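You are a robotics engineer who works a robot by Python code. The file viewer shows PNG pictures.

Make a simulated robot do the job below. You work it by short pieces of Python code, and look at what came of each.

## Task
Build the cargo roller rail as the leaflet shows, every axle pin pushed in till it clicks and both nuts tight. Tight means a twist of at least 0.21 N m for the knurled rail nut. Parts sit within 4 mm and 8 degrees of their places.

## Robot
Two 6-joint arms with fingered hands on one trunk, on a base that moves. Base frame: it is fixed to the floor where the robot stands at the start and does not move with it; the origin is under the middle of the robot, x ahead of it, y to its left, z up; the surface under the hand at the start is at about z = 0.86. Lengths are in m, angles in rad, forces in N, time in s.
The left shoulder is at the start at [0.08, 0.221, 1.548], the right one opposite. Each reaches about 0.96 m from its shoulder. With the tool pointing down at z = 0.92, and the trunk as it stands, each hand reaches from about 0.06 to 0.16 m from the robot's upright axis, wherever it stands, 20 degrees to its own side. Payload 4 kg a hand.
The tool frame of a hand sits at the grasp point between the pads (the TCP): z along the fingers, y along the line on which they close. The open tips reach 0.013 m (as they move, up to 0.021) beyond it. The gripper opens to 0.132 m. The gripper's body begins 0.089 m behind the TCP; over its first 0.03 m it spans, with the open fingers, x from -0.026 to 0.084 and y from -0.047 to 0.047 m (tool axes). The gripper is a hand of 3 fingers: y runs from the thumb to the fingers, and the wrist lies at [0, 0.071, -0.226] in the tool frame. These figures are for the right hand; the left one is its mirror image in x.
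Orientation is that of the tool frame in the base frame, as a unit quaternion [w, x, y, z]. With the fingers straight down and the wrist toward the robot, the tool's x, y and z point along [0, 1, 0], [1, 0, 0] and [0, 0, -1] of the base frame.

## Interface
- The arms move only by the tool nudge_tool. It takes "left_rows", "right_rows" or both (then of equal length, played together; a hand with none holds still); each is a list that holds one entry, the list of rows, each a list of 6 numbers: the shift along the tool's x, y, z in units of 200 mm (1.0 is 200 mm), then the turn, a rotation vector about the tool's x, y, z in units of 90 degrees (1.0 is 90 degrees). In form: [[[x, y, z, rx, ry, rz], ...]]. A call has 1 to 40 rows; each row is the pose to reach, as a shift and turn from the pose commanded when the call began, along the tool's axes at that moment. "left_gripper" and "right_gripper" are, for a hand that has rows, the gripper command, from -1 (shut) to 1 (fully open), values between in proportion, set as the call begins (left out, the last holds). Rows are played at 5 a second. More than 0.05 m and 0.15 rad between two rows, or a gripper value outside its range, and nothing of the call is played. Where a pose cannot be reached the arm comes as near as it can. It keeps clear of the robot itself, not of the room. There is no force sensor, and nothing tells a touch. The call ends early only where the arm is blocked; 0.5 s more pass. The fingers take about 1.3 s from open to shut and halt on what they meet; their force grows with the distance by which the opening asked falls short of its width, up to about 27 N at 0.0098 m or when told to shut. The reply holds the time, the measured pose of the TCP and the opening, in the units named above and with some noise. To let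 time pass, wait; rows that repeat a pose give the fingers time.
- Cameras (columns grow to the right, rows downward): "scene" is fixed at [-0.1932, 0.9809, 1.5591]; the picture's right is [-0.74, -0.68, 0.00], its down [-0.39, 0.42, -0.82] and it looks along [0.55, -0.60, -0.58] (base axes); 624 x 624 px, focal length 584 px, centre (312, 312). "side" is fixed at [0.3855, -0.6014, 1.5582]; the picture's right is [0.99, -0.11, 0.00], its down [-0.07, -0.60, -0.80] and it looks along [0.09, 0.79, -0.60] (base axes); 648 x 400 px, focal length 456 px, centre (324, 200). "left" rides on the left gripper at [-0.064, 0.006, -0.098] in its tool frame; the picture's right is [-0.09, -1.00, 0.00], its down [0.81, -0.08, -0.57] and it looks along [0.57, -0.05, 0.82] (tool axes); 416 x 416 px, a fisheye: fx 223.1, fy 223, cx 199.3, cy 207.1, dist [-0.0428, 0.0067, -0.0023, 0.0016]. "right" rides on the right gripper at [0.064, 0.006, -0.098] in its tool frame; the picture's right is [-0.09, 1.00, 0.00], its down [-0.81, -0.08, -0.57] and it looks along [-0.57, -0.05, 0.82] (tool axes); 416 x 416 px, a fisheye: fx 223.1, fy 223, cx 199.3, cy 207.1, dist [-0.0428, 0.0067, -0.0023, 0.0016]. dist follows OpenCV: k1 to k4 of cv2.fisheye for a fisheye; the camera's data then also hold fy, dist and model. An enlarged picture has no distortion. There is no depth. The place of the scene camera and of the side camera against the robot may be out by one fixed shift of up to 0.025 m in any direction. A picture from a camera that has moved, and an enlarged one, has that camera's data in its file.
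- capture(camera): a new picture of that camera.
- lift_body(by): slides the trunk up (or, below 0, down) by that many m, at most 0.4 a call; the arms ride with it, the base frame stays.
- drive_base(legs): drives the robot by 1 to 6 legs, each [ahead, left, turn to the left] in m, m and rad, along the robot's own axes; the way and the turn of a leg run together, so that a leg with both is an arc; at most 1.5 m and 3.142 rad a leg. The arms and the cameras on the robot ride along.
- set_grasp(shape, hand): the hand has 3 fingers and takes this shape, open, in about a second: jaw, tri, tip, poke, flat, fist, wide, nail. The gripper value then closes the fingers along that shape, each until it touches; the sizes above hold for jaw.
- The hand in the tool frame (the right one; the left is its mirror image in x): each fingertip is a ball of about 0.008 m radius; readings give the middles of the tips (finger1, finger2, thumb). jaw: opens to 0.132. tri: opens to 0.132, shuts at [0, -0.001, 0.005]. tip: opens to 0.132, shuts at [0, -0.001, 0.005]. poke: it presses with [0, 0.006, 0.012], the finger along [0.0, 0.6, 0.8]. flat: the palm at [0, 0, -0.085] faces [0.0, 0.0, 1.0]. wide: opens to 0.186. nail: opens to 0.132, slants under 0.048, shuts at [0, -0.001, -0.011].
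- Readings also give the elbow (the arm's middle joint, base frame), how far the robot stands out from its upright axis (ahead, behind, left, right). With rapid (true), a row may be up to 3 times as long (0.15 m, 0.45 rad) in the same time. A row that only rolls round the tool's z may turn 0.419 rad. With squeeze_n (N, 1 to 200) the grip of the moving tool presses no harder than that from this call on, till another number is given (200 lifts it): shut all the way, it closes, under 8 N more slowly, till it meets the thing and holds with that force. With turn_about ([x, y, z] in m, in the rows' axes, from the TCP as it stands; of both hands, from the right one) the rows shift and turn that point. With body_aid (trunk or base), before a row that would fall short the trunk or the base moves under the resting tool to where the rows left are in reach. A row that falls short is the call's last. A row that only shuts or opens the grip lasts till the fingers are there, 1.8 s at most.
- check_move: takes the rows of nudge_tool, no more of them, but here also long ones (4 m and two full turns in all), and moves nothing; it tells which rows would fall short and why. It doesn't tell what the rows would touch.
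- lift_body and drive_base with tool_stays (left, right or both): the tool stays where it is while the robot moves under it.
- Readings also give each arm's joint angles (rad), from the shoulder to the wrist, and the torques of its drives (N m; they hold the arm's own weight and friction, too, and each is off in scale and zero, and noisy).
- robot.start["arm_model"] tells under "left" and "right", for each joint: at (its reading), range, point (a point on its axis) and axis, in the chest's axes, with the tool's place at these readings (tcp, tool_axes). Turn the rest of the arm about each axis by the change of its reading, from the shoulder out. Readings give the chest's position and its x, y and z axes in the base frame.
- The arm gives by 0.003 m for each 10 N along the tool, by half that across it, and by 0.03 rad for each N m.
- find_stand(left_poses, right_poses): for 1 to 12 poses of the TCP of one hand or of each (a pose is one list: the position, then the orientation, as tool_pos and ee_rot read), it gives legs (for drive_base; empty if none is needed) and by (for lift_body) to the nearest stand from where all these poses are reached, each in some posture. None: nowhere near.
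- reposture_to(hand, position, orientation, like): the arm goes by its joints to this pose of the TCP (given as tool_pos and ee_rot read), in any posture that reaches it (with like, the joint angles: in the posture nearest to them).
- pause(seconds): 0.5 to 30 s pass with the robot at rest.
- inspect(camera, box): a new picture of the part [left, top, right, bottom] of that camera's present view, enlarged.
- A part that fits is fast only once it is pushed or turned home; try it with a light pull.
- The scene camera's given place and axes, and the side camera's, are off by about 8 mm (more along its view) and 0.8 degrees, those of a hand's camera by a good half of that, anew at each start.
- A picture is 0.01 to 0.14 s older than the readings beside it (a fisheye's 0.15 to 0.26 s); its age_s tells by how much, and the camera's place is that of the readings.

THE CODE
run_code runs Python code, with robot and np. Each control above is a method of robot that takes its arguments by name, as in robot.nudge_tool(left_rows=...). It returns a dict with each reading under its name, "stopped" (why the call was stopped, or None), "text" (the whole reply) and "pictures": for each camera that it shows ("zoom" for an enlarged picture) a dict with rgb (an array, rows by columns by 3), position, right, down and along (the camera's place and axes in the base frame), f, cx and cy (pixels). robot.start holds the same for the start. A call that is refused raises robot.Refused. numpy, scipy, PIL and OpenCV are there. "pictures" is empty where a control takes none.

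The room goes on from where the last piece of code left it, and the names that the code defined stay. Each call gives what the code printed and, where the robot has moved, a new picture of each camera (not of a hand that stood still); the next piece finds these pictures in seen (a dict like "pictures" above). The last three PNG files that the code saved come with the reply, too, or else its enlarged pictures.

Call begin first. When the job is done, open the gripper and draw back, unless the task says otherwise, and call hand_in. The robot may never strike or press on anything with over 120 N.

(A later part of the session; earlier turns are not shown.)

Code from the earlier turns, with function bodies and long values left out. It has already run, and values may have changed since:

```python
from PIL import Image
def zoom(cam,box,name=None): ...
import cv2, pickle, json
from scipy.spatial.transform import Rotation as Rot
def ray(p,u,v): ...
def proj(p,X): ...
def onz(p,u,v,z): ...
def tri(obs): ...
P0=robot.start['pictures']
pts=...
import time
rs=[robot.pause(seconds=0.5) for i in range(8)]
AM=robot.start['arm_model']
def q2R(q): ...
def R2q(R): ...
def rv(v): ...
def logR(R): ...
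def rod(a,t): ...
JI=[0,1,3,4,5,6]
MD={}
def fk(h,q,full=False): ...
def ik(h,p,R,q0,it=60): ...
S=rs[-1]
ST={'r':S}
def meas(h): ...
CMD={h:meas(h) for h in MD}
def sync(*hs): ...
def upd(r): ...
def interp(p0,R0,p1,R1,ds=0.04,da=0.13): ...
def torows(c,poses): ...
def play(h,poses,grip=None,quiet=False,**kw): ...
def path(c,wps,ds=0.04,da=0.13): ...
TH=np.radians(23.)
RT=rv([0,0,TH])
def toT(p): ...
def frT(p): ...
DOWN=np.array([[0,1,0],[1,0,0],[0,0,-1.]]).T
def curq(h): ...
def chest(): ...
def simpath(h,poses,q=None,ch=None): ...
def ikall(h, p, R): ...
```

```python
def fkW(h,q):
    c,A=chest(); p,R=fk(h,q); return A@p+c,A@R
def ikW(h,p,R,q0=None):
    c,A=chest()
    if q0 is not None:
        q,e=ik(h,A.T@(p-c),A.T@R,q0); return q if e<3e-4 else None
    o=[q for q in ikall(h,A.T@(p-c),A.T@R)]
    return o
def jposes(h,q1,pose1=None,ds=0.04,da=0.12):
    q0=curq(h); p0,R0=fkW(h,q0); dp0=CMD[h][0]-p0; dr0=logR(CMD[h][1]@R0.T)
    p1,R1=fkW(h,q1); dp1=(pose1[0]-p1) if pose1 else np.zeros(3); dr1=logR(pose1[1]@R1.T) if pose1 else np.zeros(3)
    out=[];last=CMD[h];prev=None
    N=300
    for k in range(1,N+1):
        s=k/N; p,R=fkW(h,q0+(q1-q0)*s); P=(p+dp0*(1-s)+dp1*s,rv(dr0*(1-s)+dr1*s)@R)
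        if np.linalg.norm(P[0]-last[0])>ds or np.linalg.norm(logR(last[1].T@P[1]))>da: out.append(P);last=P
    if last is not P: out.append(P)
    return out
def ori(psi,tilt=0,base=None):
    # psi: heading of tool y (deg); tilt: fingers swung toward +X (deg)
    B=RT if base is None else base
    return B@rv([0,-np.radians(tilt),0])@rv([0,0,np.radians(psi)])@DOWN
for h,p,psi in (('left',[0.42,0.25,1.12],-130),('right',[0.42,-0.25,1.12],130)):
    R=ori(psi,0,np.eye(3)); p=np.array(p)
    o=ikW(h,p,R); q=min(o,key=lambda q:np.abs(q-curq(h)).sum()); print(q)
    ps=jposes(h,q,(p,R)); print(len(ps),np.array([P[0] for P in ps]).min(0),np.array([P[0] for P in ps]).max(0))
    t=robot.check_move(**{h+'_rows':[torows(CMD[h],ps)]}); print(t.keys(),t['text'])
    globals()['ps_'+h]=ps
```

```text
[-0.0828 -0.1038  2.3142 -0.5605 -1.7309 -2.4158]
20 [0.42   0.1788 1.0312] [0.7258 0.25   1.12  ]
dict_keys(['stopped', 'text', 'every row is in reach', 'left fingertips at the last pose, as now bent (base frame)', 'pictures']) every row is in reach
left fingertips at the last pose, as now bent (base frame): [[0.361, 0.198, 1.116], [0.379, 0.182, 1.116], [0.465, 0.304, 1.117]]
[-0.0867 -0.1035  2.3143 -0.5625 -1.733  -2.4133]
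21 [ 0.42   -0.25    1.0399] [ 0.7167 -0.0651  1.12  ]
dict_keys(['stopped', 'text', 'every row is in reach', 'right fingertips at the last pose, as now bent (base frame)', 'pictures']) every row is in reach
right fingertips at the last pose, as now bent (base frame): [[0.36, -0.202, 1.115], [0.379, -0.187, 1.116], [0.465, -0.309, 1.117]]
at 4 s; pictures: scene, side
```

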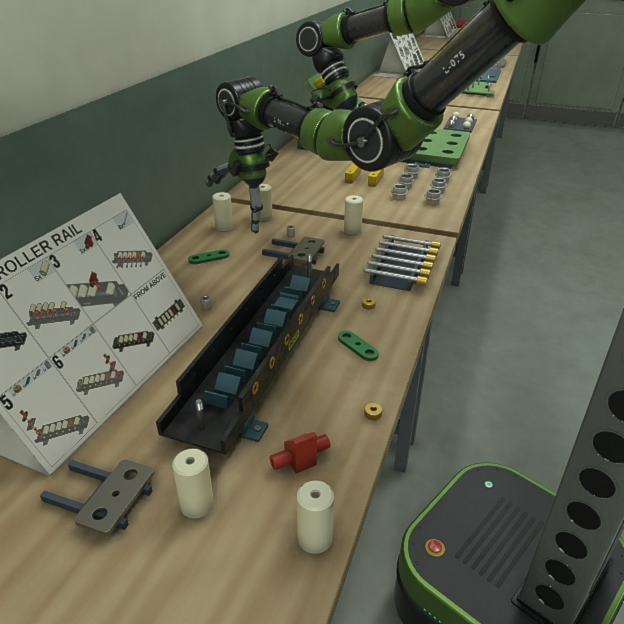

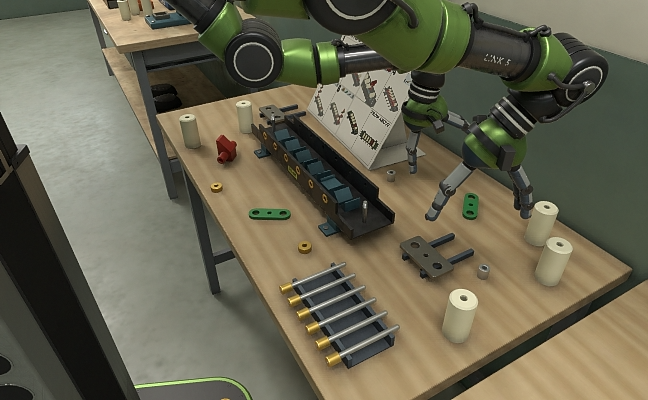

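```python
r=play('right',ps_right); r=play('left',ps_left); print(r['text'])
```

```text
right at [ 0.2866 -0.3949  1.1215] err mm [-2.3 -0.6  1.5] rot [ 0.006 -0.    -0.   ] w 0.1318
left at [0.4791 0.0648 1.1211] err mm [-5.2 -1.2  1.1] rot [-0.001 -0.001  0.   ] w 0.1319
clock: 14.6
left_tool_pos: [0.4157, 0.2469, 1.1211]
left_ee_rot: [0.0, 0.94, -0.342, 0.001]
left_grip_width: 0.1319
left_shape: jaw
left_fingertips: [[-0.0121, 0.0739, 0.0052], [0.0123, 0.0746, 0.0052], [0.001, -0.0743, 0.0036]]
left_joint angles: [-0.099, -0.117, 0.0, 2.335, -0.571, -1.742, -2.407]
left_joint torques: [1.3, 7.05, 1.77, 7.93, -0.64, 0.27, -0.12]
left_elbow: [0.0727, 0.2225, 1.1682]
right_tool_pos: [0.4179, -0.251, 1.1214]
right_ee_rot: [0.0, -0.342, 0.94, -0.001]
right_grip_width: 0.1318
right_shape: jaw
right_fingertips: [[0.0111, 0.0735, 0.0047], [-0.0118, 0.0731, 0.0049], [-0.0008, -0.0749, 0.0039]]
right_joint angles: [-0.084, -0.113, 0.0, 2.334, -0.564, -1.737, -2.419]
right_joint torques: [0.4, 6.92, 2.23, 6.28, -0.53, 0.07, 0.25]
right_elbow: [0.077, -0.2212, 1.1685]
left joints allow a turn about the tool's z of: [0.524, -0.349]
trunk travel left (down, up): [-0.801, 0.039]
robot x, y, heading: [-0.0003, -0.0013, 0.001]
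stands out: [0.48, 0.29, 0.319, 0.323]
chest position: [0.0016, -0.0, 1.5482]
chest axes: [[1.0, 0.0, -0.0014], [0.0, 1.0, 0.0], [0.0014, 0.0, 1.0]]
at 15 s; pictures: scene, right, left, side
```

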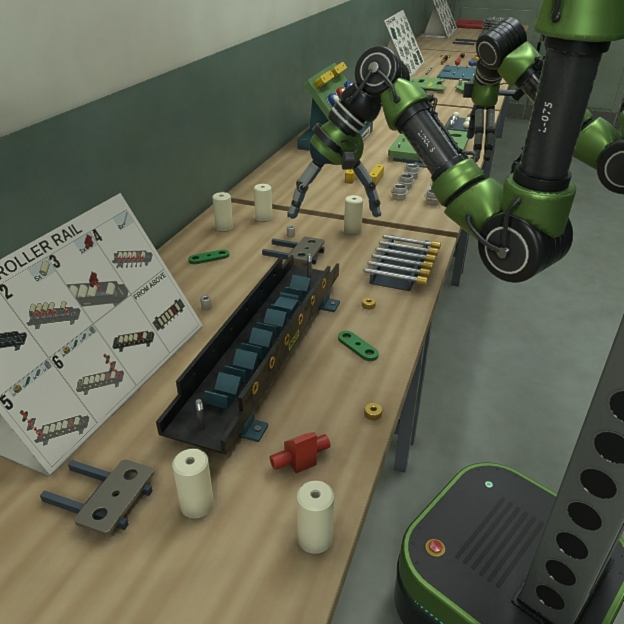

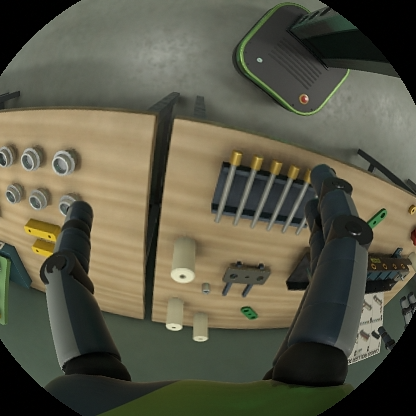

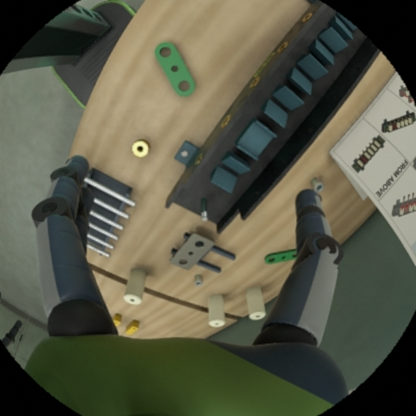

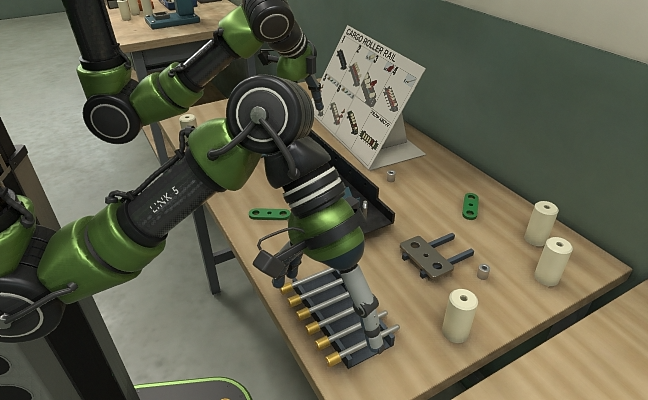

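```python
def baseT():
    x,y,a=ST['r']['robot x, y, heading']; t=toT([x,y,0]); return np.array([t[0],t[1],a-TH])
def drive(X,Y,dth=0.,**kw):
    x,y,a=ST['r']['robot x, y, heading']; t=frT([X,Y,0])-[x,y,0]; l=rv([0,0,-a])@t
    turn=TH+dth-a; legs=[]
    if abs(turn)>0.03:
        legs.append([0.,0.,float(turn)]); l=rv([0,0,-turn])@l
    if np.hypot(l[0],l[1])>0.005: legs.append([float(l[0]),float(l[1]),0.])
    r=upd(robot.drive_base(legs=legs,**kw)); sync(); print('base',baseT(),r['stopped']); return r
def lift(by,**kw):
    r=upd(robot.lift_body(by=float(by),**kw)); sync(); print('chest',r['chest position'],r['stopped']); return r
r=drive(0.0,0.08)
print(r['text'])
t=time.time(); p=robot.inspect(camera='right',box=[130,100,270,240])['pictures']['zoom']; print(time.time()-t,{a:(b if a!='rgb' else b.shape) for a,b in p.items()})
t=time.time(); p=robot.inspect(camera='right',box=[60,20,340,300])['pictures']['zoom']; print(time.time()-t,{a:(b if a!='rgb' else b.shape) for a,b in p.items()})
```

```text
base [-0.0007  0.0835  0.0026] None
clock: 17.8
left_tool_pos: [0.2525, 0.4652, 1.1212]
left_ee_rot: [-0.001, 0.989, -0.145, 0.0]
left_grip_width: 0.1319
left_shape: jaw
left_fingertips: [[-0.0121, 0.0739, 0.0052], [0.0123, 0.0746, 0.0052], [0.001, -0.0743, 0.0036]]
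left_joint angles: [-0.098, -0.117, 0.0, 2.334, -0.569, -1.74, -2.409]
left_joint torques: [0.48, 7.84, 1.65, 7.75, -0.81, 0.19, -0.1]
left_elbow: [-0.0492, 0.3076, 1.168]
right_tool_pos: [0.452, 0.0095, 1.1216]
right_ee_rot: [0.0, -0.525, 0.851, -0.001]
right_grip_width: 0.1318
right_shape: jaw
right_fingertips: [[0.0111, 0.0735, 0.0047], [-0.0118, 0.0731, 0.0049], [-0.0008, -0.0749, 0.0039]]
right_joint angles: [-0.084, -0.113, 0.0, 2.332, -0.564, -1.737, -2.419]
right_joint torques: [1.31, 7.19, 1.44, 6.59, -0.46, 0.12, 0.3]
right_elbow: [0.1263, -0.0972, 1.1718]
trunk travel left (down, up): [-0.801, 0.039]
robot x, y, heading: [-0.0333, 0.0766, 0.404]
stands out: [0.48, 0.29, 0.317, 0.325]
chest position: [-0.0283, 0.0745, 1.5472]
chest axes: [[0.9179, 0.3968, -0.0014], [-0.3968, 0.9179, 0.0017], [0.0019, -0.001, 1.0]]
0.9876799583435059 {'position': array([ 0.4179, -0.0453,  1.2187]), 'right': array([-0.8482,  0.5297, -0.0027]), 'down': array([0.4311, 0.6933, 0.5774]), 'along': array([ 0.3077,  0.4886, -0.8164]), 'f': 577.9, 'cx': 205.5, 'cy': 322.3, 'age_s': 0.194, 'rgb': (416, 416, 3)}
0.9046754837036133 {'position': array([ 0.4179, -0.0453,  1.2187]), 'right': array([-0.8482,  0.5297, -0.0027]), 'down': array([0.4311, 0.6933, 0.5774]), 'along': array([ 0.3077,  0.4886, -0.8164]), 'f': 179.4, 'cx': 206.0, 'cy': 299.0, 'age_s': 0.194, 'rgb': (416, 416, 3)}
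at 18 s; pictures: scene, right, left, side, 046_zoom.png, 047_zoom.png
```

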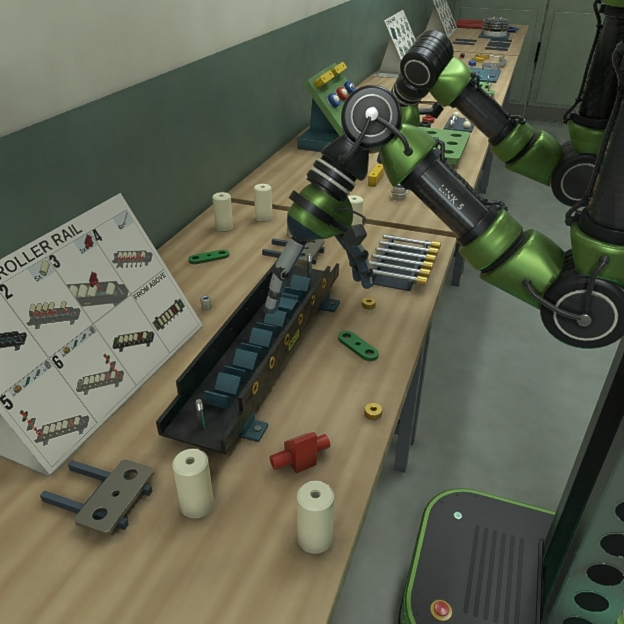

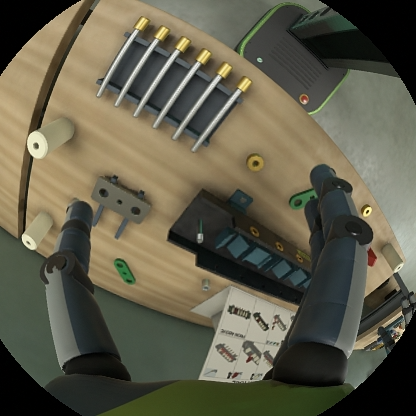

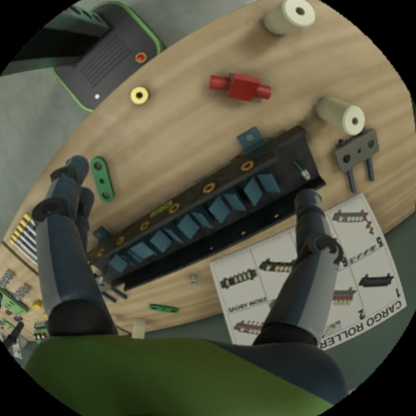

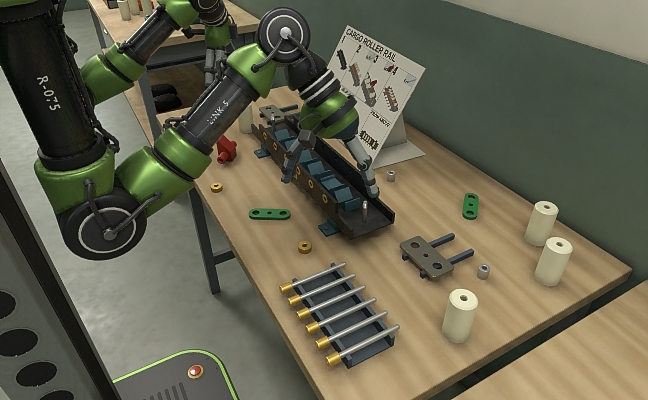

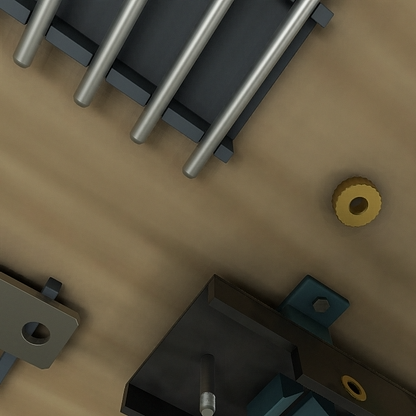

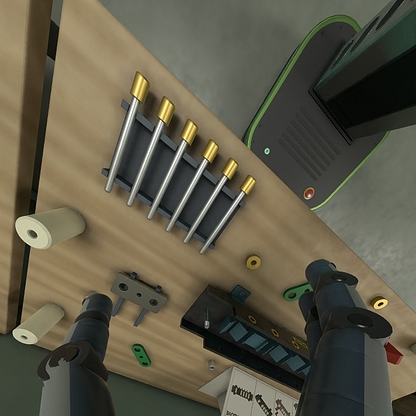

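```python
CAL={c:np.zeros(6) for c in ('scene','side','left','right')}
VID=[0]
def tag(p,cam):
    p=dict(p); p['cam']=cam
    p['p0']=np.array(p['position'],float); M=np.array([p['right'],p['down'],p['along']],float).T
    U,_,Vt=np.linalg.svd(M); p['R0']=U@Vt
    p['vid']=(cam,) if cam in('scene','side') else (cam,)+tuple(np.round(p['p0'],4))
    if cam in MD: p['tcp']=meas(cam)
    return cor(p)
def cor(p,cal=None,dv=None):
    c=(cal or CAL)[p['cam']]; q=dict(p)
    pos=p['p0']+p['R0']@c[:3]; R=p['R0']@rv(c[3:])
    if dv is not None:
        D=rv(dv[3:]); t=p['tcp'][0]; pos=t+D@(pos-t)+dv[:3]; R=D@R
    q['position']=pos;q['right'],q['down'],q['along']=R.T
    return q
def cap(cam): return tag(robot.capture(camera=cam)['pictures'][cam],cam)
def zoom(cam,box): return tag(robot.inspect(camera=cam,box=[float(b) for b in box])['pictures']['zoom'],cam)
from scipy.sparse import lil_matrix
def BA(obs,X0,sv=(0.0004,0.002),verbose=True,fixcal=False):
    names=sorted({o[0] for o in obs}); cams=list(CAL); vids=sorted({o[1]['vid'] for o in obs if o[1]['cam'] in MD})
    x0=np.r_[np.concatenate([CAL[c] for c in cams]),np.zeros(6*len(vids)),np.concatenate([X0[n] for n in names])]
    ov=24; op=24+6*len(vids)
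    sc={'scene':[.018]*3+[.012]*3,'side':[.018]*3+[.012]*3,'left':[.004]*3+[.007]*3,'right':[.004]*3+[.007]*3}
    def f(x):
        cal={c:x[6*i:6*i+6] for i,c in enumerate(cams)}; res=[];cache={}
        for n,p,u,v,s in obs:
            if p['vid'] not in cache:
                dv=x[ov+6*vids.index(p['vid']):][:6] if p['cam'] in MD else None
                cache[p['vid']]=cor(p,cal,dv)
            q=dict(p); q.update({k:cache[p['vid']][k] for k in('position','right','down','along')})
            res+=list((proj(q,x[op+3*names.index(n):][:3])-[u,v])/s)
        for c in cams: res+=list((cal[c]-CAL[c])/1e-6 if fixcal else cal[c]/sc[c])
        res+=list(x[ov:op]/np.tile([sv[0]]*3+[sv[1]]*3,len(vids)))
        for i,n in enumerate(names): res+=list((x[op+3*i:op+3*i+3]-X0[n])/0.05)
        return np.array(res)
    J=lil_matrix((2*len(obs)+len(x0),len(x0)))
    for k,(n,p,u,v,s) in enumerate(obs):
        i=cams.index(p['cam']); J[2*k:2*k+2,6*i:6*i+6]=1
        if p['cam'] in MD: j=ov+6*vids.index(p['vid']); J[2*k:2*k+2,j:j+6]=1
        j=op+3*names.index(n); J[2*k:2*k+2,j:j+3]=1
    for i in range(len(x0)): J[2*len(obs)+i,i]=1
    from scipy.optimize._numdiff import approx_derivative,group_columns
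    g=group_columns(J); x=x0.copy(); m=2*len(obs)
    for it in range(15):
        r=f(x); A=approx_derivative(f,x,method='2-point',abs_step=1e-7,sparsity=(J,g)).toarray()
        e=np.hypot(r[0:m:2],r[1:m:2]); w=np.ones(len(r)); w[:m]=np.repeat(1/np.sqrt(1+(e/(2.5 if it>3 else 10))**2),2)
        H=(A*w[:,None]); dx=np.linalg.lstsq(H,-r*w,rcond=None)[0]; x+=dx
    r=f(x); cov=np.sqrt(np.diag(np.linalg.inv(H.T@H)))
    out=dict(cal={c:x[6*i:6*i+6] for i,c in enumerate(cams)},X={n:x[op+3*i:op+3*i+3] for i,n in enumerate(names)},dv={v:x[ov+6*i:ov+6*i+6] for i,v in enumerate(vids)},res=r[:m].reshape(-1,2))
    if verbose:
        for i,c in enumerate(cams): print(c,(out['cal'][c]*1000).round(1),'+-',(cov[6*i:6*i+6]*1000).round(1))
        for i,n in enumerate(names): print(n,toT(out['X'][n]),(cov[op+3*i:op+3*i+3]*1000).round(1),sum(o[0]==n for o in obs))
        e=np.hypot(*out['res'].T); print('res med',np.median(e),'n>3',(e>3).sum(),len(e)); print('dv rms',np.sqrt((np.array(list(out['dv'].values()))**2).mean(0))*1000)
    return out
pl,pr=cap('left'),cap('right'); ps,pd=cap('scene'),cap('side')
obs0=[]
for k,(a,b) in pts.items(): obs0+=[(k,ps,*a,1.5),(k,pd,*b,1.5)]
for k,a in dict(nut2=(255,162),rollerC=(37,146),plate2=(120,200),nut1=(366,211),stud2=(200,238),sp1=(205,287),link2=(125,272),rollerE=(30,242)).items(): obs0.append((k,pr,*a,1.5))
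for k,a in dict(nut1=(140,95),rollerA=(299,11),rollerB=(354,121),link1=(103,180),plate1=(358,149),stud1=(305,175),sp1=(193,281),link2=(164,308)).items(): obs0.append((k,pl,*a,1.5))
X0={k:tri([(ps,*a),(pd,*b)])[0] for k,(a,b) in pts.items()}
B=BA(obs0,X0); CAL.update(B['cal']); PT=dict(B['X'])
```

```text
scene [13.3  6.  -1.9 12.5 -4.2 -8. ] +- [ 7.7  8.  11.   6.4  6.7  7.3]
side [-2.7 13.4  6.2 -0.1 -6.3  4.6] +- [8.5 8.9 9.7 7.4 7.1 6.4]
left [ 2.8  4.3 -2.2 -5.1  3.7  0.9] +- [3.5 3.4 3.3 5.7 5.9 5.7]
right [ 0.8 -3.   2.   5.8 -1.1  1.1] +- [3.5 3.4 3.3 6.  5.9 5.5]
link1 [0.4143 0.1052 0.8627] [4.  4.5 5.4] 3
link2 [ 0.8538 -0.1081  0.861 ] [6.7 4.6 5.9] 4
nut1 [0.3388 0.2719 0.8691] [3.7 4.1 5.3] 4
nut2 [ 0.4324 -0.0428  0.8686] [3.9 4.2 5.5] 3
plate1 [0.6311 0.5726 0.8771] [4.9 6.4 6.2] 3
plate2 [ 0.6352 -0.2038  0.875 ] [5.5 4.4 6. ] 3
rollerA [0.3499 0.527  0.9494] [4.1 5.  5.4] 3
rollerB [0.5247 0.5352 0.9491] [4.2 5.6 5.4] 3
rollerC [ 0.5676 -0.3684  0.9477] [5.6 4.8 5.7] 3
rollerD [ 0.8933 -0.2681  0.9468] [7.8 5.5 6.2] 2
rollerE [ 0.8144 -0.3569  0.9503] [7.7 5.  5.9] 3
sp1 [0.7539 0.0846 0.8798] [5.4 4.5 5.3] 4
sp2 [ 0.7114 -0.2901  0.8769] [6.6 5.3 6.4] 2
stud1 [0.5722 0.4255 0.9441] [4.5 5.  5.5] 3
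stud2 [ 0.5725 -0.0595  0.9443] [4.3 4.3 5. ] 3
res med 0.3849993562093321 n>3 0 46
dv rms [0.0216 0.0166 0.0385 0.2725 0.2636 0.1096]
at 18 s; pictures: none, as the robot has not moved
```

```python
from PIL import ImageDraw
SZ={'scene':(624,624),'side':(648,400),'left':(416,416),'right':(416,416)}
def aim(cam,X,size,full=None,minw=None):
    full=cor(full) if full is not None else cap(cam); u,v=proj(full,X); d=np.linalg.norm(X-full['position'])
    W,H=SZ[cam]; h=max(full['f']*size/d,minw or H/6); w=h*W/H
    if not(0<u<W and 0<v<H): return None
    l=np.clip(u-w/2,0,W-w);t=np.clip(v-h/2,0,H-h)
    return zoom(cam,[l,t,l+w,t+h])
def rect(p,C,e1,e2,half,res):
    hx,hy=(half,half) if np.isscalar(half) else half
    a=np.arange(-round(hx/res),round(hx/res)+1)*res; b=np.arange(-round(hy/res),round(hy/res)+1)*res
    G=np.asarray(C)+a[None,:,None]*np.asarray(e1)+b[:,None,None]*np.asarray(e2)
    uv=proj(p,G).astype(np.float32)-0.5
    return cv2.remap(p['rgb'],uv[...,0],uv[...,1],cv2.INTER_CUBIC)
EX,EY,EZ=RT.T
def top(p,C,half,res): return rect(p,C,-EY,-EX,half,res)
def gam(im,g=0.7): return (255*(im/255.)**g).astype(np.uint8)
NS=[0]
def show(ims,cols=None,name=None):
    if not isinstance(ims,list): ims=[ims]
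    ims=[i['rgb'] if isinstance(i,dict) else i for i in ims if i is not None]
    cols=cols or len(ims); H=max(i.shape[0] for i in ims); W=max(i.shape[1] for i in ims); rows=-(-len(ims)//cols)
    o=np.zeros((rows*H,cols*W,3),np.uint8)
    for k,i in enumerate(ims): o[k//cols*H:k//cols*H+i.shape[0],k%cols*W:k%cols*W+i.shape[1]]=i
    NS[0]+=1; Image.fromarray(o).save(name or 'v%04d.png'%NS[0])
def grid(im,res,step=0.005,col=(255,0,255)):
    im=im.copy();H,W=im.shape[:2];s=step/res
    for i in range(-40,41):
        for j in range(-40,41):
            x=int(round(W//2+i*s));y=int(round(H//2+j*s))
            if 0<=x<W and 0<=y<H: im[y,x]=col
    im[H//2,W//2-3:W//2+4]=col; im[H//2-3:H//2+4,W//2]=col
    return im
ims=[]
pl,pr=cap('left'),cap('right')
for n,cam in [('nut1','left'),('nut2','right'),('rollerA','left'),('rollerC','right'),('plate2','right'),('link1','left'),('sp1','left'),('stud2','right')]:
    z=aim(cam,PT[n],0.08,pl if cam=='left' else pr); ims.append(grid(gam(top(z,PT[n],0.03,0.00025)),0.00025))
show(ims,4)
LF=frT([0.80,0.36,0.99])
z=aim('left',LF,0.3,pl); show(np.rot90(z['rgb'],2).copy())
```

```text
at 18 s; pictures: v0001.png, v0002.png
```

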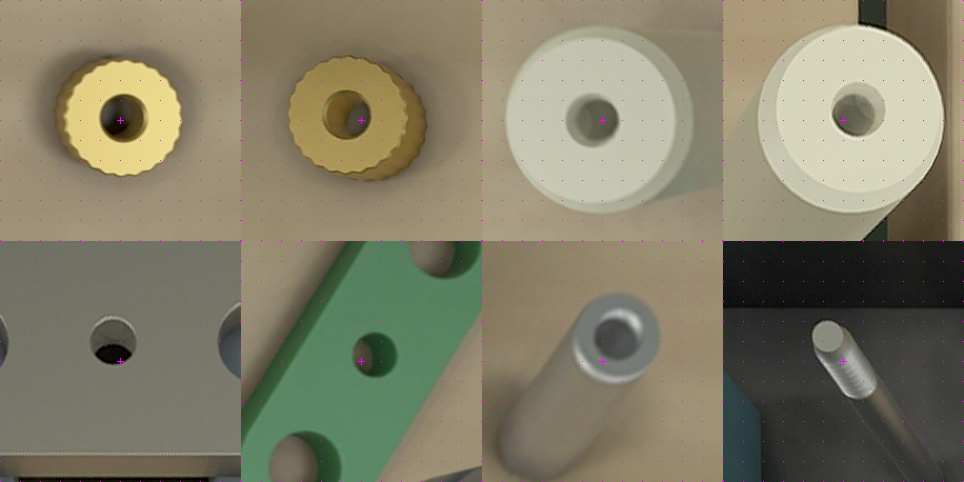

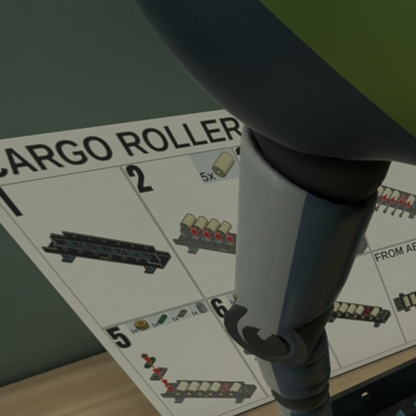

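```python
from scipy.ndimage import map_coordinates, gaussian_filter
def findc(p,C,radii,search=0.009,e1=None,e2=None,res=0.0002):
    e1=-EY if e1 is None else e1; e2=-EX if e2 is None else e2
    half=max(radii)+search+0.003
    im=rect(p,C,e1,e2,half,res); L=cv2.cvtColor(im,cv2.COLOR_RGB2LAB).astype(np.float32); L=gaussian_filter(L,(1.2,1.2,0))
    gy,gx=np.gradient(L,axis=(0,1)); n=im.shape[0]//2; s=int(search/res)
    Jxx=(gx*gx).sum(2);Jyy=(gy*gy).sum(2);Jxy=(gx*gy).sum(2); m=Jxx+Jyy; w=1/(m+0.5)
    c2=((Jxx-Jyy)*w).astype(np.float32); s2=(2*Jxy*w).astype(np.float32)
    k=int(max(radii)/res)+3; yy,xx=np.mgrid[-k:k+1,-k:k+1]; rr=np.hypot(xx,yy); an=np.arctan2(yy,xx)
    ring=sum(np.exp(-(rr-r/res)**2/(2*1.2**2))/r for r in radii); ring/=ring.sum()
    sc=cv2.filter2D(c2,-1,(ring*np.cos(2*an)).astype(np.float32))+cv2.filter2D(s2,-1,(ring*np.sin(2*an)).astype(np.float32))
    sub=sc[n-s:n+s+1,n-s:n+s+1]; j,i=np.unravel_index(sub.argmax(),sub.shape); c=np.array([i-s+n,j-s+n],float); score=sub.max()
    th=np.linspace(0,2*np.pi,90,endpoint=False); rs_=[r/res for r in radii]
    for rng in (3.5,2.5):
        A=[];b=[];W=[]
        for a,r in enumerate(rs_):
            t=np.arange(-rng,rng+.01,0.25); X=c[0]+(r+t[None])*np.cos(th)[:,None];Y=c[1]+(r+t[None])*np.sin(th)[:,None]
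            g=sum((map_coordinates(gx[...,ch],[Y,X],order=1)*np.cos(th)[:,None]+map_coordinates(gy[...,ch],[Y,X],order=1)*np.sin(th)[:,None])**2 for ch in range(3))
            am=g.argmax(1); ok=(am>0)&(am<len(t)-1)
            for q in np.where(ok)[0]:
                row=np.zeros(2+len(rs_));row[:2]=np.cos(th[q]),np.sin(th[q]);row[2+a]=1;A.append(row);b.append(t[am[q]]);W.append(min(1,np.sqrt(g[q].max())/1.5))
        A=np.array(A);b=np.array(b);W=np.array(W)
        if len(b)<10: return None
        w_=W.copy()
        for _ in range(6):
            d=np.linalg.lstsq(np.r_[A*w_[:,None],0.05*np.eye(A.shape[1])],np.r_[b*w_,np.zeros(A.shape[1])],rcond=None)[0]; w_=W/np.sqrt(1+((A@d-b)/0.6)**2)
        c+=d[:2]; rs_=[r+x for r,x in zip(rs_,d[2:])]
    X=np.asarray(C)+(c[0]-n)*res*np.asarray(e1)+(c[1]-n)*res*np.asarray(e2)
    vis=gam(im).copy()
    for r in rs_:
        for t in th[::3]: cv2.circle(vis,(int(round(c[0]+r*np.cos(t))),int(round(c[1]+r*np.sin(t)))),0,(255,0,255),-1)
    return dict(X=X,uv=proj(p,X),score=float(score),r=np.array(rs_)*res,vis=cv2.resize(vis,(150,150),interpolation=cv2.INTER_AREA))
RAD={'nut':[0.0058,0.0143],'rol':[0.0065,0.0205],'pla':[0.0058],'lin':[0.0056],'sp1':[0.0065,0.0105],'sp2':[0.0065,0.0105],'stu':[0.0038]}
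OBS=[]
def survey(cam,names=None,search=0.011,thr=0.3,maxd=9,rec=True):
    full=cap(cam); vis=[]
    for n in names or PT:
        d=PT[n]-full['position']; dist=np.linalg.norm(d)
        if cam in MD:
            if d@full['along']/dist<0.62 or dist>maxd or -d[2]/dist<0.45: continue
            u,v=proj(full,PT[n])
            if v>345 : continue
        z=aim(cam,PT[n],0.075,full)
        if z is None: continue
        f=findc(z,PT[n],RAD[n[:3]],search)
        if f is None: continue
        ok=f['score']>thr
        print(n,'%.2f'%f['score'],(RT.T@(f['X']-PT[n])*1000).round(1)[:2],(f['r']*1000).round(1),end=' | ')
        cv2.putText(f['vis'],n+('' if ok else ' X'),(2,12),0,0.45,(0,0,255),1); vis.append(f['vis'])
        if ok and rec: OBS.append((n,z,*f['uv'],max(0.6,0.00015*z['f']/dist)))
    print(); return vis
v=survey('left',maxd=0.5)+survey('right',maxd=0.5); show(v,7)
v=survey('scene')+survey('side'); show(v,8)
```

```text
link1 0.99 [ 1.6 -3.3] [5.6] | nut1 0.92 [ 0.6 -0.9] [ 6.1 14.2] | plate1 0.95 [5.3 1.3] [5.5] | rollerB 0.83 [2.5 2.2] [ 6.8 20.8] | stud1 0.97 [4.6 1.4] [3.9] | 
link1 0.69 [0.3 7.9] [5.7] | nut2 0.79 [1.4 3.8] [ 6.2 14.3] | plate2 0.94 [4.8 1.8] [5.7] | rollerC 0.89 [ 2.7 -3.8] [ 6.8 20.6] | sp2 0.20 [-9.1  8.2] [ 6.7 10.5] | stud2 0.95 [6.3 3.9] [3.9] | 
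link1 0.97 [-0.6 -1.6] [5.5] | link2 0.97 [ 1.5 -2.9] [5.5] | nut1 0.74 [-1.8  1.5] [ 6.1 14.1] | nut2 0.71 [-0.2  1.5] [ 6.  14.1] | plate1 0.89 [0.7 0.2] [5.6] | plate2 0.79 [ 0.7 -1.5] [5.8] | rollerA 0.81 [-1.6  2.5] [ 6.7 20.4] | rollerB 0.84 [-0.6  1.4] [ 6.7 20.5] | rollerC 0.84 [-0.  -1.9] [ 6.6 20.3] | rollerD 0.81 [ 2.  -1.7] [ 6.6 20.4] | rollerE 0.84 [2.1 3.7] [ 6.6 20.2] | sp1 0.85 [1.3 0.9] [ 6.2 10.4] | sp2 0.10 [-3.2  0.5] [ 6.5 10.6] | stud1 0.94 [1.  1.1] [3.8] | stud2 0.84 [ 2.1 -0.2] [3.8] | 
link1 0.95 [-0.8  0.9] [5.5] | link2 0.97 [1.3 1.5] [5.5] | nut1 0.72 [-1.9 -2.2] [ 6. 14.] | nut2 0.69 [-0.5  0. ] [ 6.1 14.1] | plate1 0.80 [-2.  -6.8] [5.9] | plate2 0.87 [0.7 2. ] [5.5] | rollerA 0.17 [-1.2  9.5] [ 6.7 20.6] | rollerB 0.08 [8.8 6. ] [ 6.3 20.5] | rollerC 0.89 [ 0.8 -0.7] [ 6.7 20.5] | rollerD 0.79 [3.  0.9] [ 6.7 20.4] | rollerE 0.76 [ 3.2 -3.6] [ 6.7 20.3] | sp1 0.83 [-0.3 -0.7] [ 6.2 10.4] | sp2 0.85 [3.  0.5] [ 6.2 10.5] | stud1 0.92 [-1.3 -1.1] [3.7] | stud2 0.94 [1.7 0.6] [3.8] |
at 18 s; pictures: v0003.png, v0004.png
```

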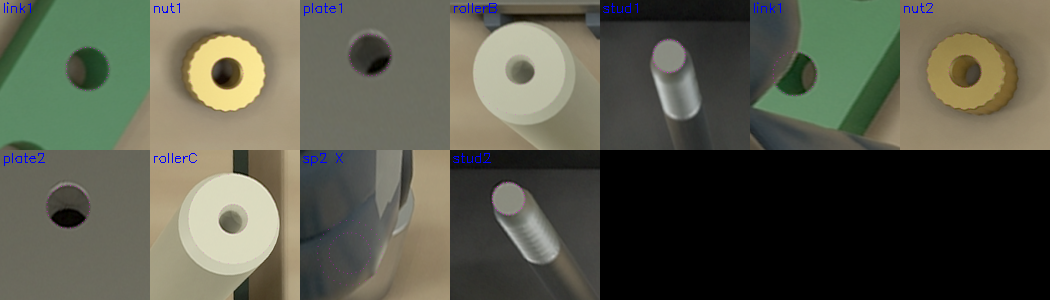

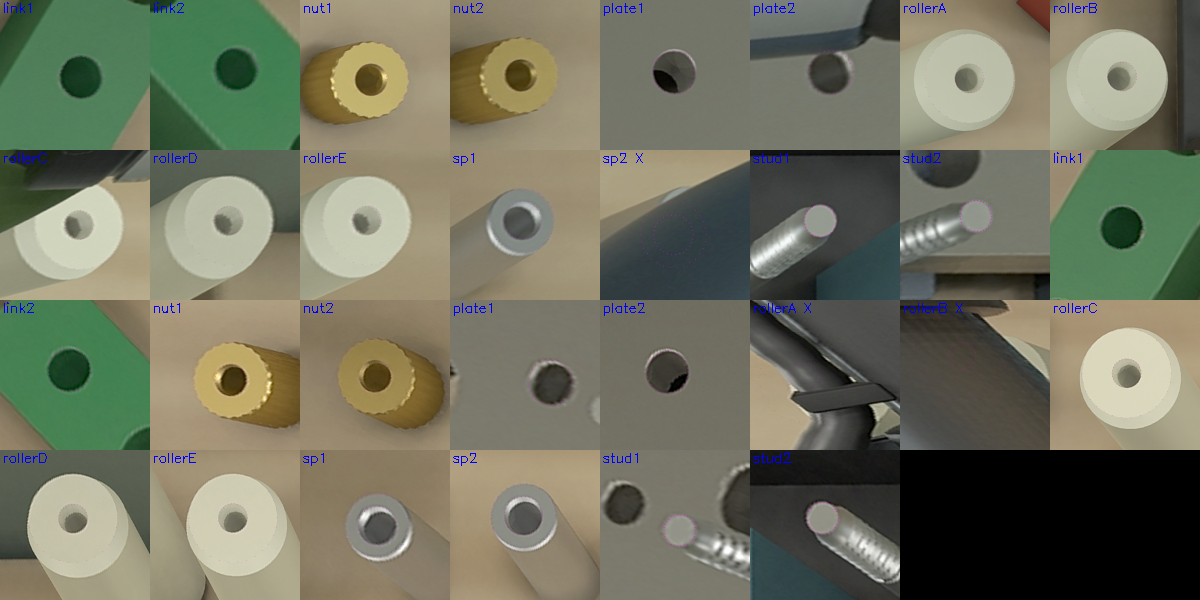

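```python
B=BA(OBS+[(n,p,u,v,6.) for n,p,u,v,s in obs0],PT); CAL.update(B['cal']); PT.update(B['X'])
ps,pd=cap('scene'),cap('side')
print('lf br',toT(tri([(ps,202,325),(pd,371,171)])[0]),'tr',toT(tri([(ps,121,194),(pd,425,68)])[0]),'bl',toT(onz(ps,50,473,0.856)))
print('back corner',toT(onz(pd,633,269,0.856)),toT(onz(pd,427,155,0.856)), 'front',toT(onz(pd,157,114,0.856)),toT(onz(ps,458,237,0.856)))
print('pawl',toT(tri([(ps,302,452),(pd,226,150)])[0]))
```

```text
scene [14.9  3.8  3.2 14.3 -4.6 -5.4] +- [5.  5.1 7.8 4.1 4.2 4.4]
side [-0.1 19.6  6.   8.4 -8.4  4.6] +- [4.8 5.1 7.2 4.2 4.2 4.3]
left [ 2.3  4.5 -3.5 -3.9  0.3 -0.4] +- [3.3 3.1 3.  4.8 4.3 4.3]
right [ 0.8 -4.   2.9  8.6 -4.1 -0.3] +- [3.3 3.1 3.  4.7 4.4 4.2]
link1 [0.4132 0.1037 0.8683] [3.1 3.1 3.9] 7
link2 [ 0.8509 -0.1091  0.8683] [5.1 3.6 4.5] 6
nut1 [0.3377 0.2707 0.8728] [3.2 3.3 3.9] 7
nut2 [ 0.4324 -0.0435  0.872 ] [3.2 3.1 3.9] 6
plate1 [0.6301 0.5693 0.8829] [3.8 5.2 4.4] 6
plate2 [ 0.6337 -0.204   0.8807] [4.2 3.5 4.1] 6
rollerA [0.349  0.5257 0.9526] [5.  5.7 7.5] 4
rollerB [0.5229 0.5336 0.9543] [3.5 4.7 3.9] 5
rollerC [ 0.5665 -0.3709  0.9515] [4.3 4.2 4. ] 6
rollerD [ 0.8916 -0.2692  0.9524] [5.7 3.9 4.4] 4
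rollerE [ 0.8172 -0.3603  0.952 ] [5.5 4.1 4.3] 5
sp1 [0.7533 0.0836 0.8849] [4.2 3.5 4.1] 6
sp2 [ 0.7115 -0.2911  0.8823] [ 7.5 10.1 10.8] 3
stud1 [0.5711 0.4249 0.95  ] [3.4 4.2 3.8] 6
stud2 [ 0.5734 -0.0607  0.9486] [3.5 3.1 3.6] 6
res med 0.16190996298404514 n>3 0 83
dv rms [0.0179 0.0148 0.0507 0.4726 0.1268 0.1326]
lf br [0.7307 0.1446 0.8617] tr [0.8721 0.14   1.1232] bl [0.763  0.5554 0.856 ]
back corner [ 0.9983 -0.4283  0.856 ] [0.9237 0.1424 0.856 ] front [0.3047 0.8094 0.856 ] [ 0.301  -0.4405  0.856 ]
pawl [0.4131 0.4099 0.8851]
at 18 s; pictures: none, as the robot has not moved
```

```python
ZT=0.860
def sdbox(P,c,hs,R=None):
    d=P-np.array(c); d=d if R is None else d@R
    q=np.abs(d)-hs; return np.linalg.norm(np.maximum(q,0),axis=-1)+np.minimum(q.max(-1),0)
OB={'table':lambda P:sdbox(P,[0.65,0,ZT-0.02],[0.35,1.8,0.02]),'wall':lambda P:1.01-P[...,0],
 'leaf':lambda P:sdbox(P,[0.745+0.07+0.04,0.35,0.99-0.022],[0.045,0.215,0.152],rv([0,0,-0.078])@rv([0,0.495,0])),
 'rail':lambda P:sdbox(P,[0.572,0.182,0.91],[0.055,0.27,0.05]),
 'rack':lambda P:sdbox(P,[0.41,-0.235,0.88],[0.07,0.10,0.022]),
 'pawl':lambda P:sdbox(P,[0.413,0.41,0.89],[0.04,0.04,0.035]),
 'plate1':lambda P:sdbox(P,[0.66,0.57,0.87],[0.06,0.06,0.013]),'plate2':lambda P:sdbox(P,[0.66,-0.204,0.87],[0.06,0.06,0.013]),
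 'next':lambda P:sdbox(P,[0.62,-0.95,0.88],[0.22,0.33,0.02]),'next2':lambda P:sdbox(P,[0.88,-0.95,0.98],[0.12,0.25,0.14])}
def cyl(c,r,z1):
    def f(P):
        q=np.stack([np.hypot(P[...,0]-c[0],P[...,1]-c[1])-r,P[...,2]-z1],-1); return np.linalg.norm(np.maximum(q,0),axis=-1)+np.minimum(q.max(-1),0)
    return f
for n in PT:
    if n[:3]=='rol': OB[n]=cyl(toT(PT[n]),0.023,0.953)
    if n[:2]=='sp': OB[n]=cyl(toT(PT[n]),0.011,0.885)
def spheres(h,p,R,q,w=0.132):
    sx=1 if h=='right' else -1; L=[]
    for s in np.linspace(0,1,5):
        y=(w/2+0.008)*(1-s)+0.03*s+0.012*np.sin(np.pi*s); z=0.005-0.1*s; r=0.0085+0.004*s
        L+=[[0.012,y,z,r],[-0.012,y,z,r],[0,-y,z,r]]
    L+=[[0,0,-0.125,0.048],[0.068*sx,0.006,-0.11,0.024],[0,0.03,-0.175,0.045],[0,0.071,-0.226,0.062]]
    L=np.array(L); C=p+L[:,:3]@R.T; rr=list(L[:,3])
    c,A=chest(); _,_,js,_=fk(h,q,True); js=js@A.T+c
    ex=[js[4]+(js[2]-js[4])*s for s in (0.25,0.5,0.75,1)]; rr+=[0.05,0.05,0.065,0.075]
    return np.r_[C,ex],np.array(rr)
def clear(h,poses,q=None,skip=(),w=None):
    Q,E=simpath(h,poses,q); w=ST['r'][h+'_grip_width'] if w is None else w
    best=(9,)
    for k,((p,R),q) in enumerate(zip(poses,Q)):
        C,rr=spheres(h,p,R,q,w); T=C@RT
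        for n,f in OB.items():
            if n in skip: continue
            d=f(T)-rr
            if d.min()<best[0]: best=(round(float(d.min()),3),n,k,int(d.argmin()))
        o='left' if h=='right' else 'right'; C2,r2=spheres(o,*meas(o),curq(o),ST['r'][o+'_grip_width'])
        d=np.linalg.norm(C[:,None]-C2[None],axis=2)-rr[:,None]-r2[None]
        if d.min()<best[0]: best=(round(float(d.min()),3),'other',k)
    rng=MD[h]['rng']; marg=np.minimum(Q-rng[:,0],rng[:,1]-Q).min()
    jump=np.abs(np.diff(np.r_[[Q[0]],Q],axis=0)).max()
    return dict(d=best,e=round(float(E.max()),4),marg=round(float(marg),2),jump=round(float(jump),2),q=Q[-1].round(2))
def pickq(h,p,R):
    o=ikW(h,p,R)
    if not o: return None
    o2=[q for q in o if q[4]<0] or o
    return min(o2,key=lambda q:np.abs(q-curq(h)).sum())
def plan(h,pT,R,mode='auto',**kw):
    p=frT(pT)
    if mode!='joint':
        ps=path(CMD[h],[(p,R)]); c=clear(h,ps,**kw)
        if mode=='line' or (c['e']<5e-4 and c['marg']>0.02 and c['jump']<0.5): return ps,c
    q=pickq(h,p,R)
    if q is None: return None,'no ik'
    ps=jposes(h,q,(p,R)); return ps,clear(h,ps,**kw)
def go(h,pT,R,mind=0.02,grip=None,mode='auto',skip=(),w=None,**kw):
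    ps,c=plan(h,pT,R,mode,skip=skip,w=w)
    if ps is None or c['d'][0]<mind or c['e']>2e-3: print('NOT MOVED',c); raise RuntimeError('plan')
    r=play(h,ps,grip,**kw)
    if r['stopped']: raise RuntimeError('stopped')
    return r
for pT,psi,tl in [([0.58,-0.22,1.03],95,0),([0.76,-0.22,1.03],140,10),([0.55,-0.12,1.04],160,-10),([0.66,-0.12,1.05],75,0),([0.6,-0.18,1.05],-100,0),([0.60,-0.1,1.03],-150,0)]:
    print(pT,psi,plan('right',pT,ori(psi,tl))[1])
```

```text
[0.58, -0.22, 1.03] 95 {'d': (0.078, 'rail', 4, 1), 'e': 0.0, 'marg': 0.28, 'jump': 0.19, 'q': array([ 0.02,  0.32,  1.51, -0.7 , -1.7 , -1.82])}
[0.76, -0.22, 1.03] 140 {'d': (0.089, 'rollerD', 8, 2), 'e': 0.0, 'marg': 0.34, 'jump': 0.22, 'q': array([ 0.06,  0.61,  1.01, -0.49, -0.92, -2.3 ])}
[0.55, -0.12, 1.04] 160 {'d': (0.077, 'rail', 4, 2), 'e': 0.0, 'marg': 0.25, 'jump': 0.14, 'q': array([-0.09,  0.2 ,  1.73, -0.27, -1.47, -2.75])}
[0.66, -0.12, 1.05] 75 {'d': (0.085, 'rail', 6, 0), 'e': 0.0, 'marg': 0.08, 'jump': 0.24, 'q': array([-0.14,  0.67,  1.01, -0.68, -1.91, -1.32])}
[0.6, -0.18, 1.05] -100 {'d': (0.073, 'rail', 29, 2), 'e': 0.0, 'marg': 0.2, 'jump': 0.12, 'q': array([ 0.22,  0.4 ,  1.45,  0.72, -1.81,  1.73])}
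[0.6, -0.1, 1.03] -150 {'d': (0.066, 'rail', 39, 2), 'e': 0.0, 'marg': 0.27, 'jump': 0.13, 'q': array([-0.01,  0.23,  1.64,  0.34, -1.26,  2.63])}
at 18 s; pictures: none, as the robot has not moved
```

```python
v=[]
for pT,psi,tl in [([0.58,-0.22,1.03],95,0),([0.76,-0.22,1.03],140,10),([0.55,-0.12,1.04],160,-10),([0.50,-0.05,1.02],100,0),([0.66,-0.12,1.05],75,0),([0.6,-0.18,1.05],-100,0),([0.60,-0.1,1.03],-150,0),([0.50,-0.2,1.0],-100,15)]:
    go('right',pT,ori(psi,tl)); v+=survey('right',maxd=0.42,search=0.008,thr=0.5)
show([cv2.resize(i,(100,100),interpolation=cv2.INTER_AREA) for i in v],11)
B=BA(OBS,PT); CAL.update(B['cal']); PT.update(B['X'])
```

```text
right at [ 0.5802 -0.2164  1.0309] err mm [0.2 3.6 0.9] rot [ 0.002 -0.     0.   ] w 0.1318
plate2 0.94 [4.3 0.9] [5.7] | rollerC 0.89 [2.4 0.9] [ 6.7 20.4] | rollerE 0.71 [ 7.7 -2.7] [ 6.9 20.9] | sp2 0.86 [ 4.6 -1.5] [ 6.3 10.7] | stud2 0.94 [4.  0.9] [3.7] | 
right at [ 0.7624 -0.2183  1.0302] err mm [2.4 1.7 0.2] rot [-0.002  0.003 -0.003] w 0.1318
link2 0.98 [2.8 4.9] [5.6] | plate2 0.96 [3.9 2.6] [5.7] | rollerD 0.75 [4.  5.2] [ 6.7 20.4] | rollerE 0.78 [4.4 4.5] [ 6.7 20.4] | sp1 0.09 [ 8.1 -5.9] [ 6.3 10.3] | sp2 0.93 [3.1 2.6] [ 6.2 10.4] | 
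right at [ 0.5519 -0.1192  1.0381] err mm [ 1.9  0.8 -1.9] rot [0.001 0.    0.002] w 0.1318
link1 0.26 [-1.4  4.9] [5.9] | link2 0.97 [-2.1  5.1] [5.5] | nut2 0.80 [-0.7  4.4] [ 6.1 14.1] | plate2 0.95 [-0.3  4.8] [5.6] | stud2 0.96 [-0.2  4.2] [3.7] | 
right at [ 0.4998 -0.0489  1.0195] err mm [-0.2  1.1 -0.5] rot [ 0.002 -0.004  0.004] w 0.1318
link1 0.99 [0.2 3.4] [5.6] | nut2 0.91 [-0.2  4.1] [ 6.1 14.1] | plate2 0.23 [-6.2  2.7] [6.1] | sp1 0.82 [-1.8  2.8] [ 6.2 10.3] | stud2 0.92 [-1.1  4. ] [3.7] | 
right at [ 0.6649 -0.1157  1.0502] err mm [4.9 4.3 0.2] rot [ 0.001  0.002 -0.002] w 0.1318
link2 0.98 [ 6.3 -0.1] [5.6] | plate2 0.98 [ 4.2 -0.5] [5.8] | rollerD 0.58 [ 8.7 -2.9] [ 6.9 20.8] | rollerE 0.52 [ 7.2 -4.5] [ 6.9 20.9] | sp1 0.84 [5.  1.3] [ 6.2 10.5] | sp2 0.89 [ 4.3 -3.6] [ 6.3 10.6] | stud2 0.95 [3.6 0.5] [3.8] | 
right at [ 0.6001 -0.1803  1.0487] err mm [ 0.1 -0.3 -1.3] rot [-0.002 -0.006 -0.001] w 0.1318
nut2 0.37 [-7.7  9. ] [ 5.6 14.5] | plate2 0.98 [-6.9  6.2] [5.7] | rollerC 0.91 [-7.3  6.2] [ 6.7 20.3] | sp2 0.75 [-8.6  4.7] [ 6.2 10.4] | stud2 0.97 [-5.5  7.4] [3.8] | 
right at [ 0.5997 -0.0993  1.0314] err mm [-0.3  0.7  1.4] rot [ 0.003  0.003 -0.002] w 0.1318
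nut2 0.55 [0.7 8.1] [ 5.4 14.6] | plate2 0.98 [-2.6  6. ] [5.7] | sp1 0.79 [0.3 2.3] [ 6.1 10.4] | stud2 0.97 [0.1 6.1] [3.7] | 
right at [ 0.5008 -0.1994  0.999 ] err mm [ 0.8  0.6 -1. ] rot [ 0.006 -0.001  0.   ] w 0.1318
link1 0.25 [-7.4 -6.3] [5.3] | nut2 0.80 [-5.6  0.4] [ 6.  13.9] | plate2 0.94 [-5.2  4.9] [5.6] | stud2 0.95 [-7.  2.] [3.7] | 
scene [ 19.6  16.4 -14.   18.5  -7.2  -8.5] +- [2.1 2.  2.2 1.2 1.5 1.3]
side [ -2.9  18.7  -2.7   5.5 -10.5  -0.1] +- [1.4 1.8 1.5 1.4 1.4 1.2]
left [ 6.4 -4.8 -8.2 -3.6  0.5 -5.5] +- [1.3 1.6 1.4 3.6 2.8 2.5]
right [ 2.1 -7.3  1.  12.  -2.1 -6. ] +- [0.3 0.8 1.1 1.1 1.2 1.4]
link1 [0.4082 0.109  0.8629] [0.5 0.6 1.5] 5
link2 [ 0.8522 -0.1049  0.8642] [0.5 0.5 1.5] 5
nut1 [0.331  0.2777 0.8667] [0.8 0.8 1.5] 3
nut2 [ 0.4281 -0.0403  0.8672] [0.3 0.4 1.4] 7
plate1 [0.6258 0.5816 0.8761] [1.1 1.2 1.6] 3
plate2 [ 0.6328 -0.2021  0.877 ] [0.2 0.2 1.4] 10
rollerA [0.3421 0.5347 0.9441] [21.1 23.  39.1] 1
rollerB [0.5175 0.5453 0.9484] [1.1 1.1 1.6] 2
rollerC [ 0.5654 -0.3711  0.9492] [0.4 0.4 1.4] 5
rollerD [ 0.8942 -0.2664  0.95  ] [0.6 0.5 1.4] 4
rollerE [ 0.8191 -0.3592  0.95  ] [0.6 0.5 1.4] 5
sp1 [0.7528 0.09   0.8799] [0.5 0.6 1.4] 5
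sp2 [ 0.7106 -0.2908  0.8805] [0.4 0.3 1.5] 5
stud1 [0.5668 0.4353 0.9444] [0.9 1.  1.5] 3
stud2 [ 0.5714 -0.0568  0.9449] [0.2 0.2 1.4] 10
res med 0.6357129295718748 n>3 2 73
dv rms [0.6475 0.6104 0.558  2.2717 3.7879 5.0147]
at 38 s; pictures: scene, right, side, v0005.png
```

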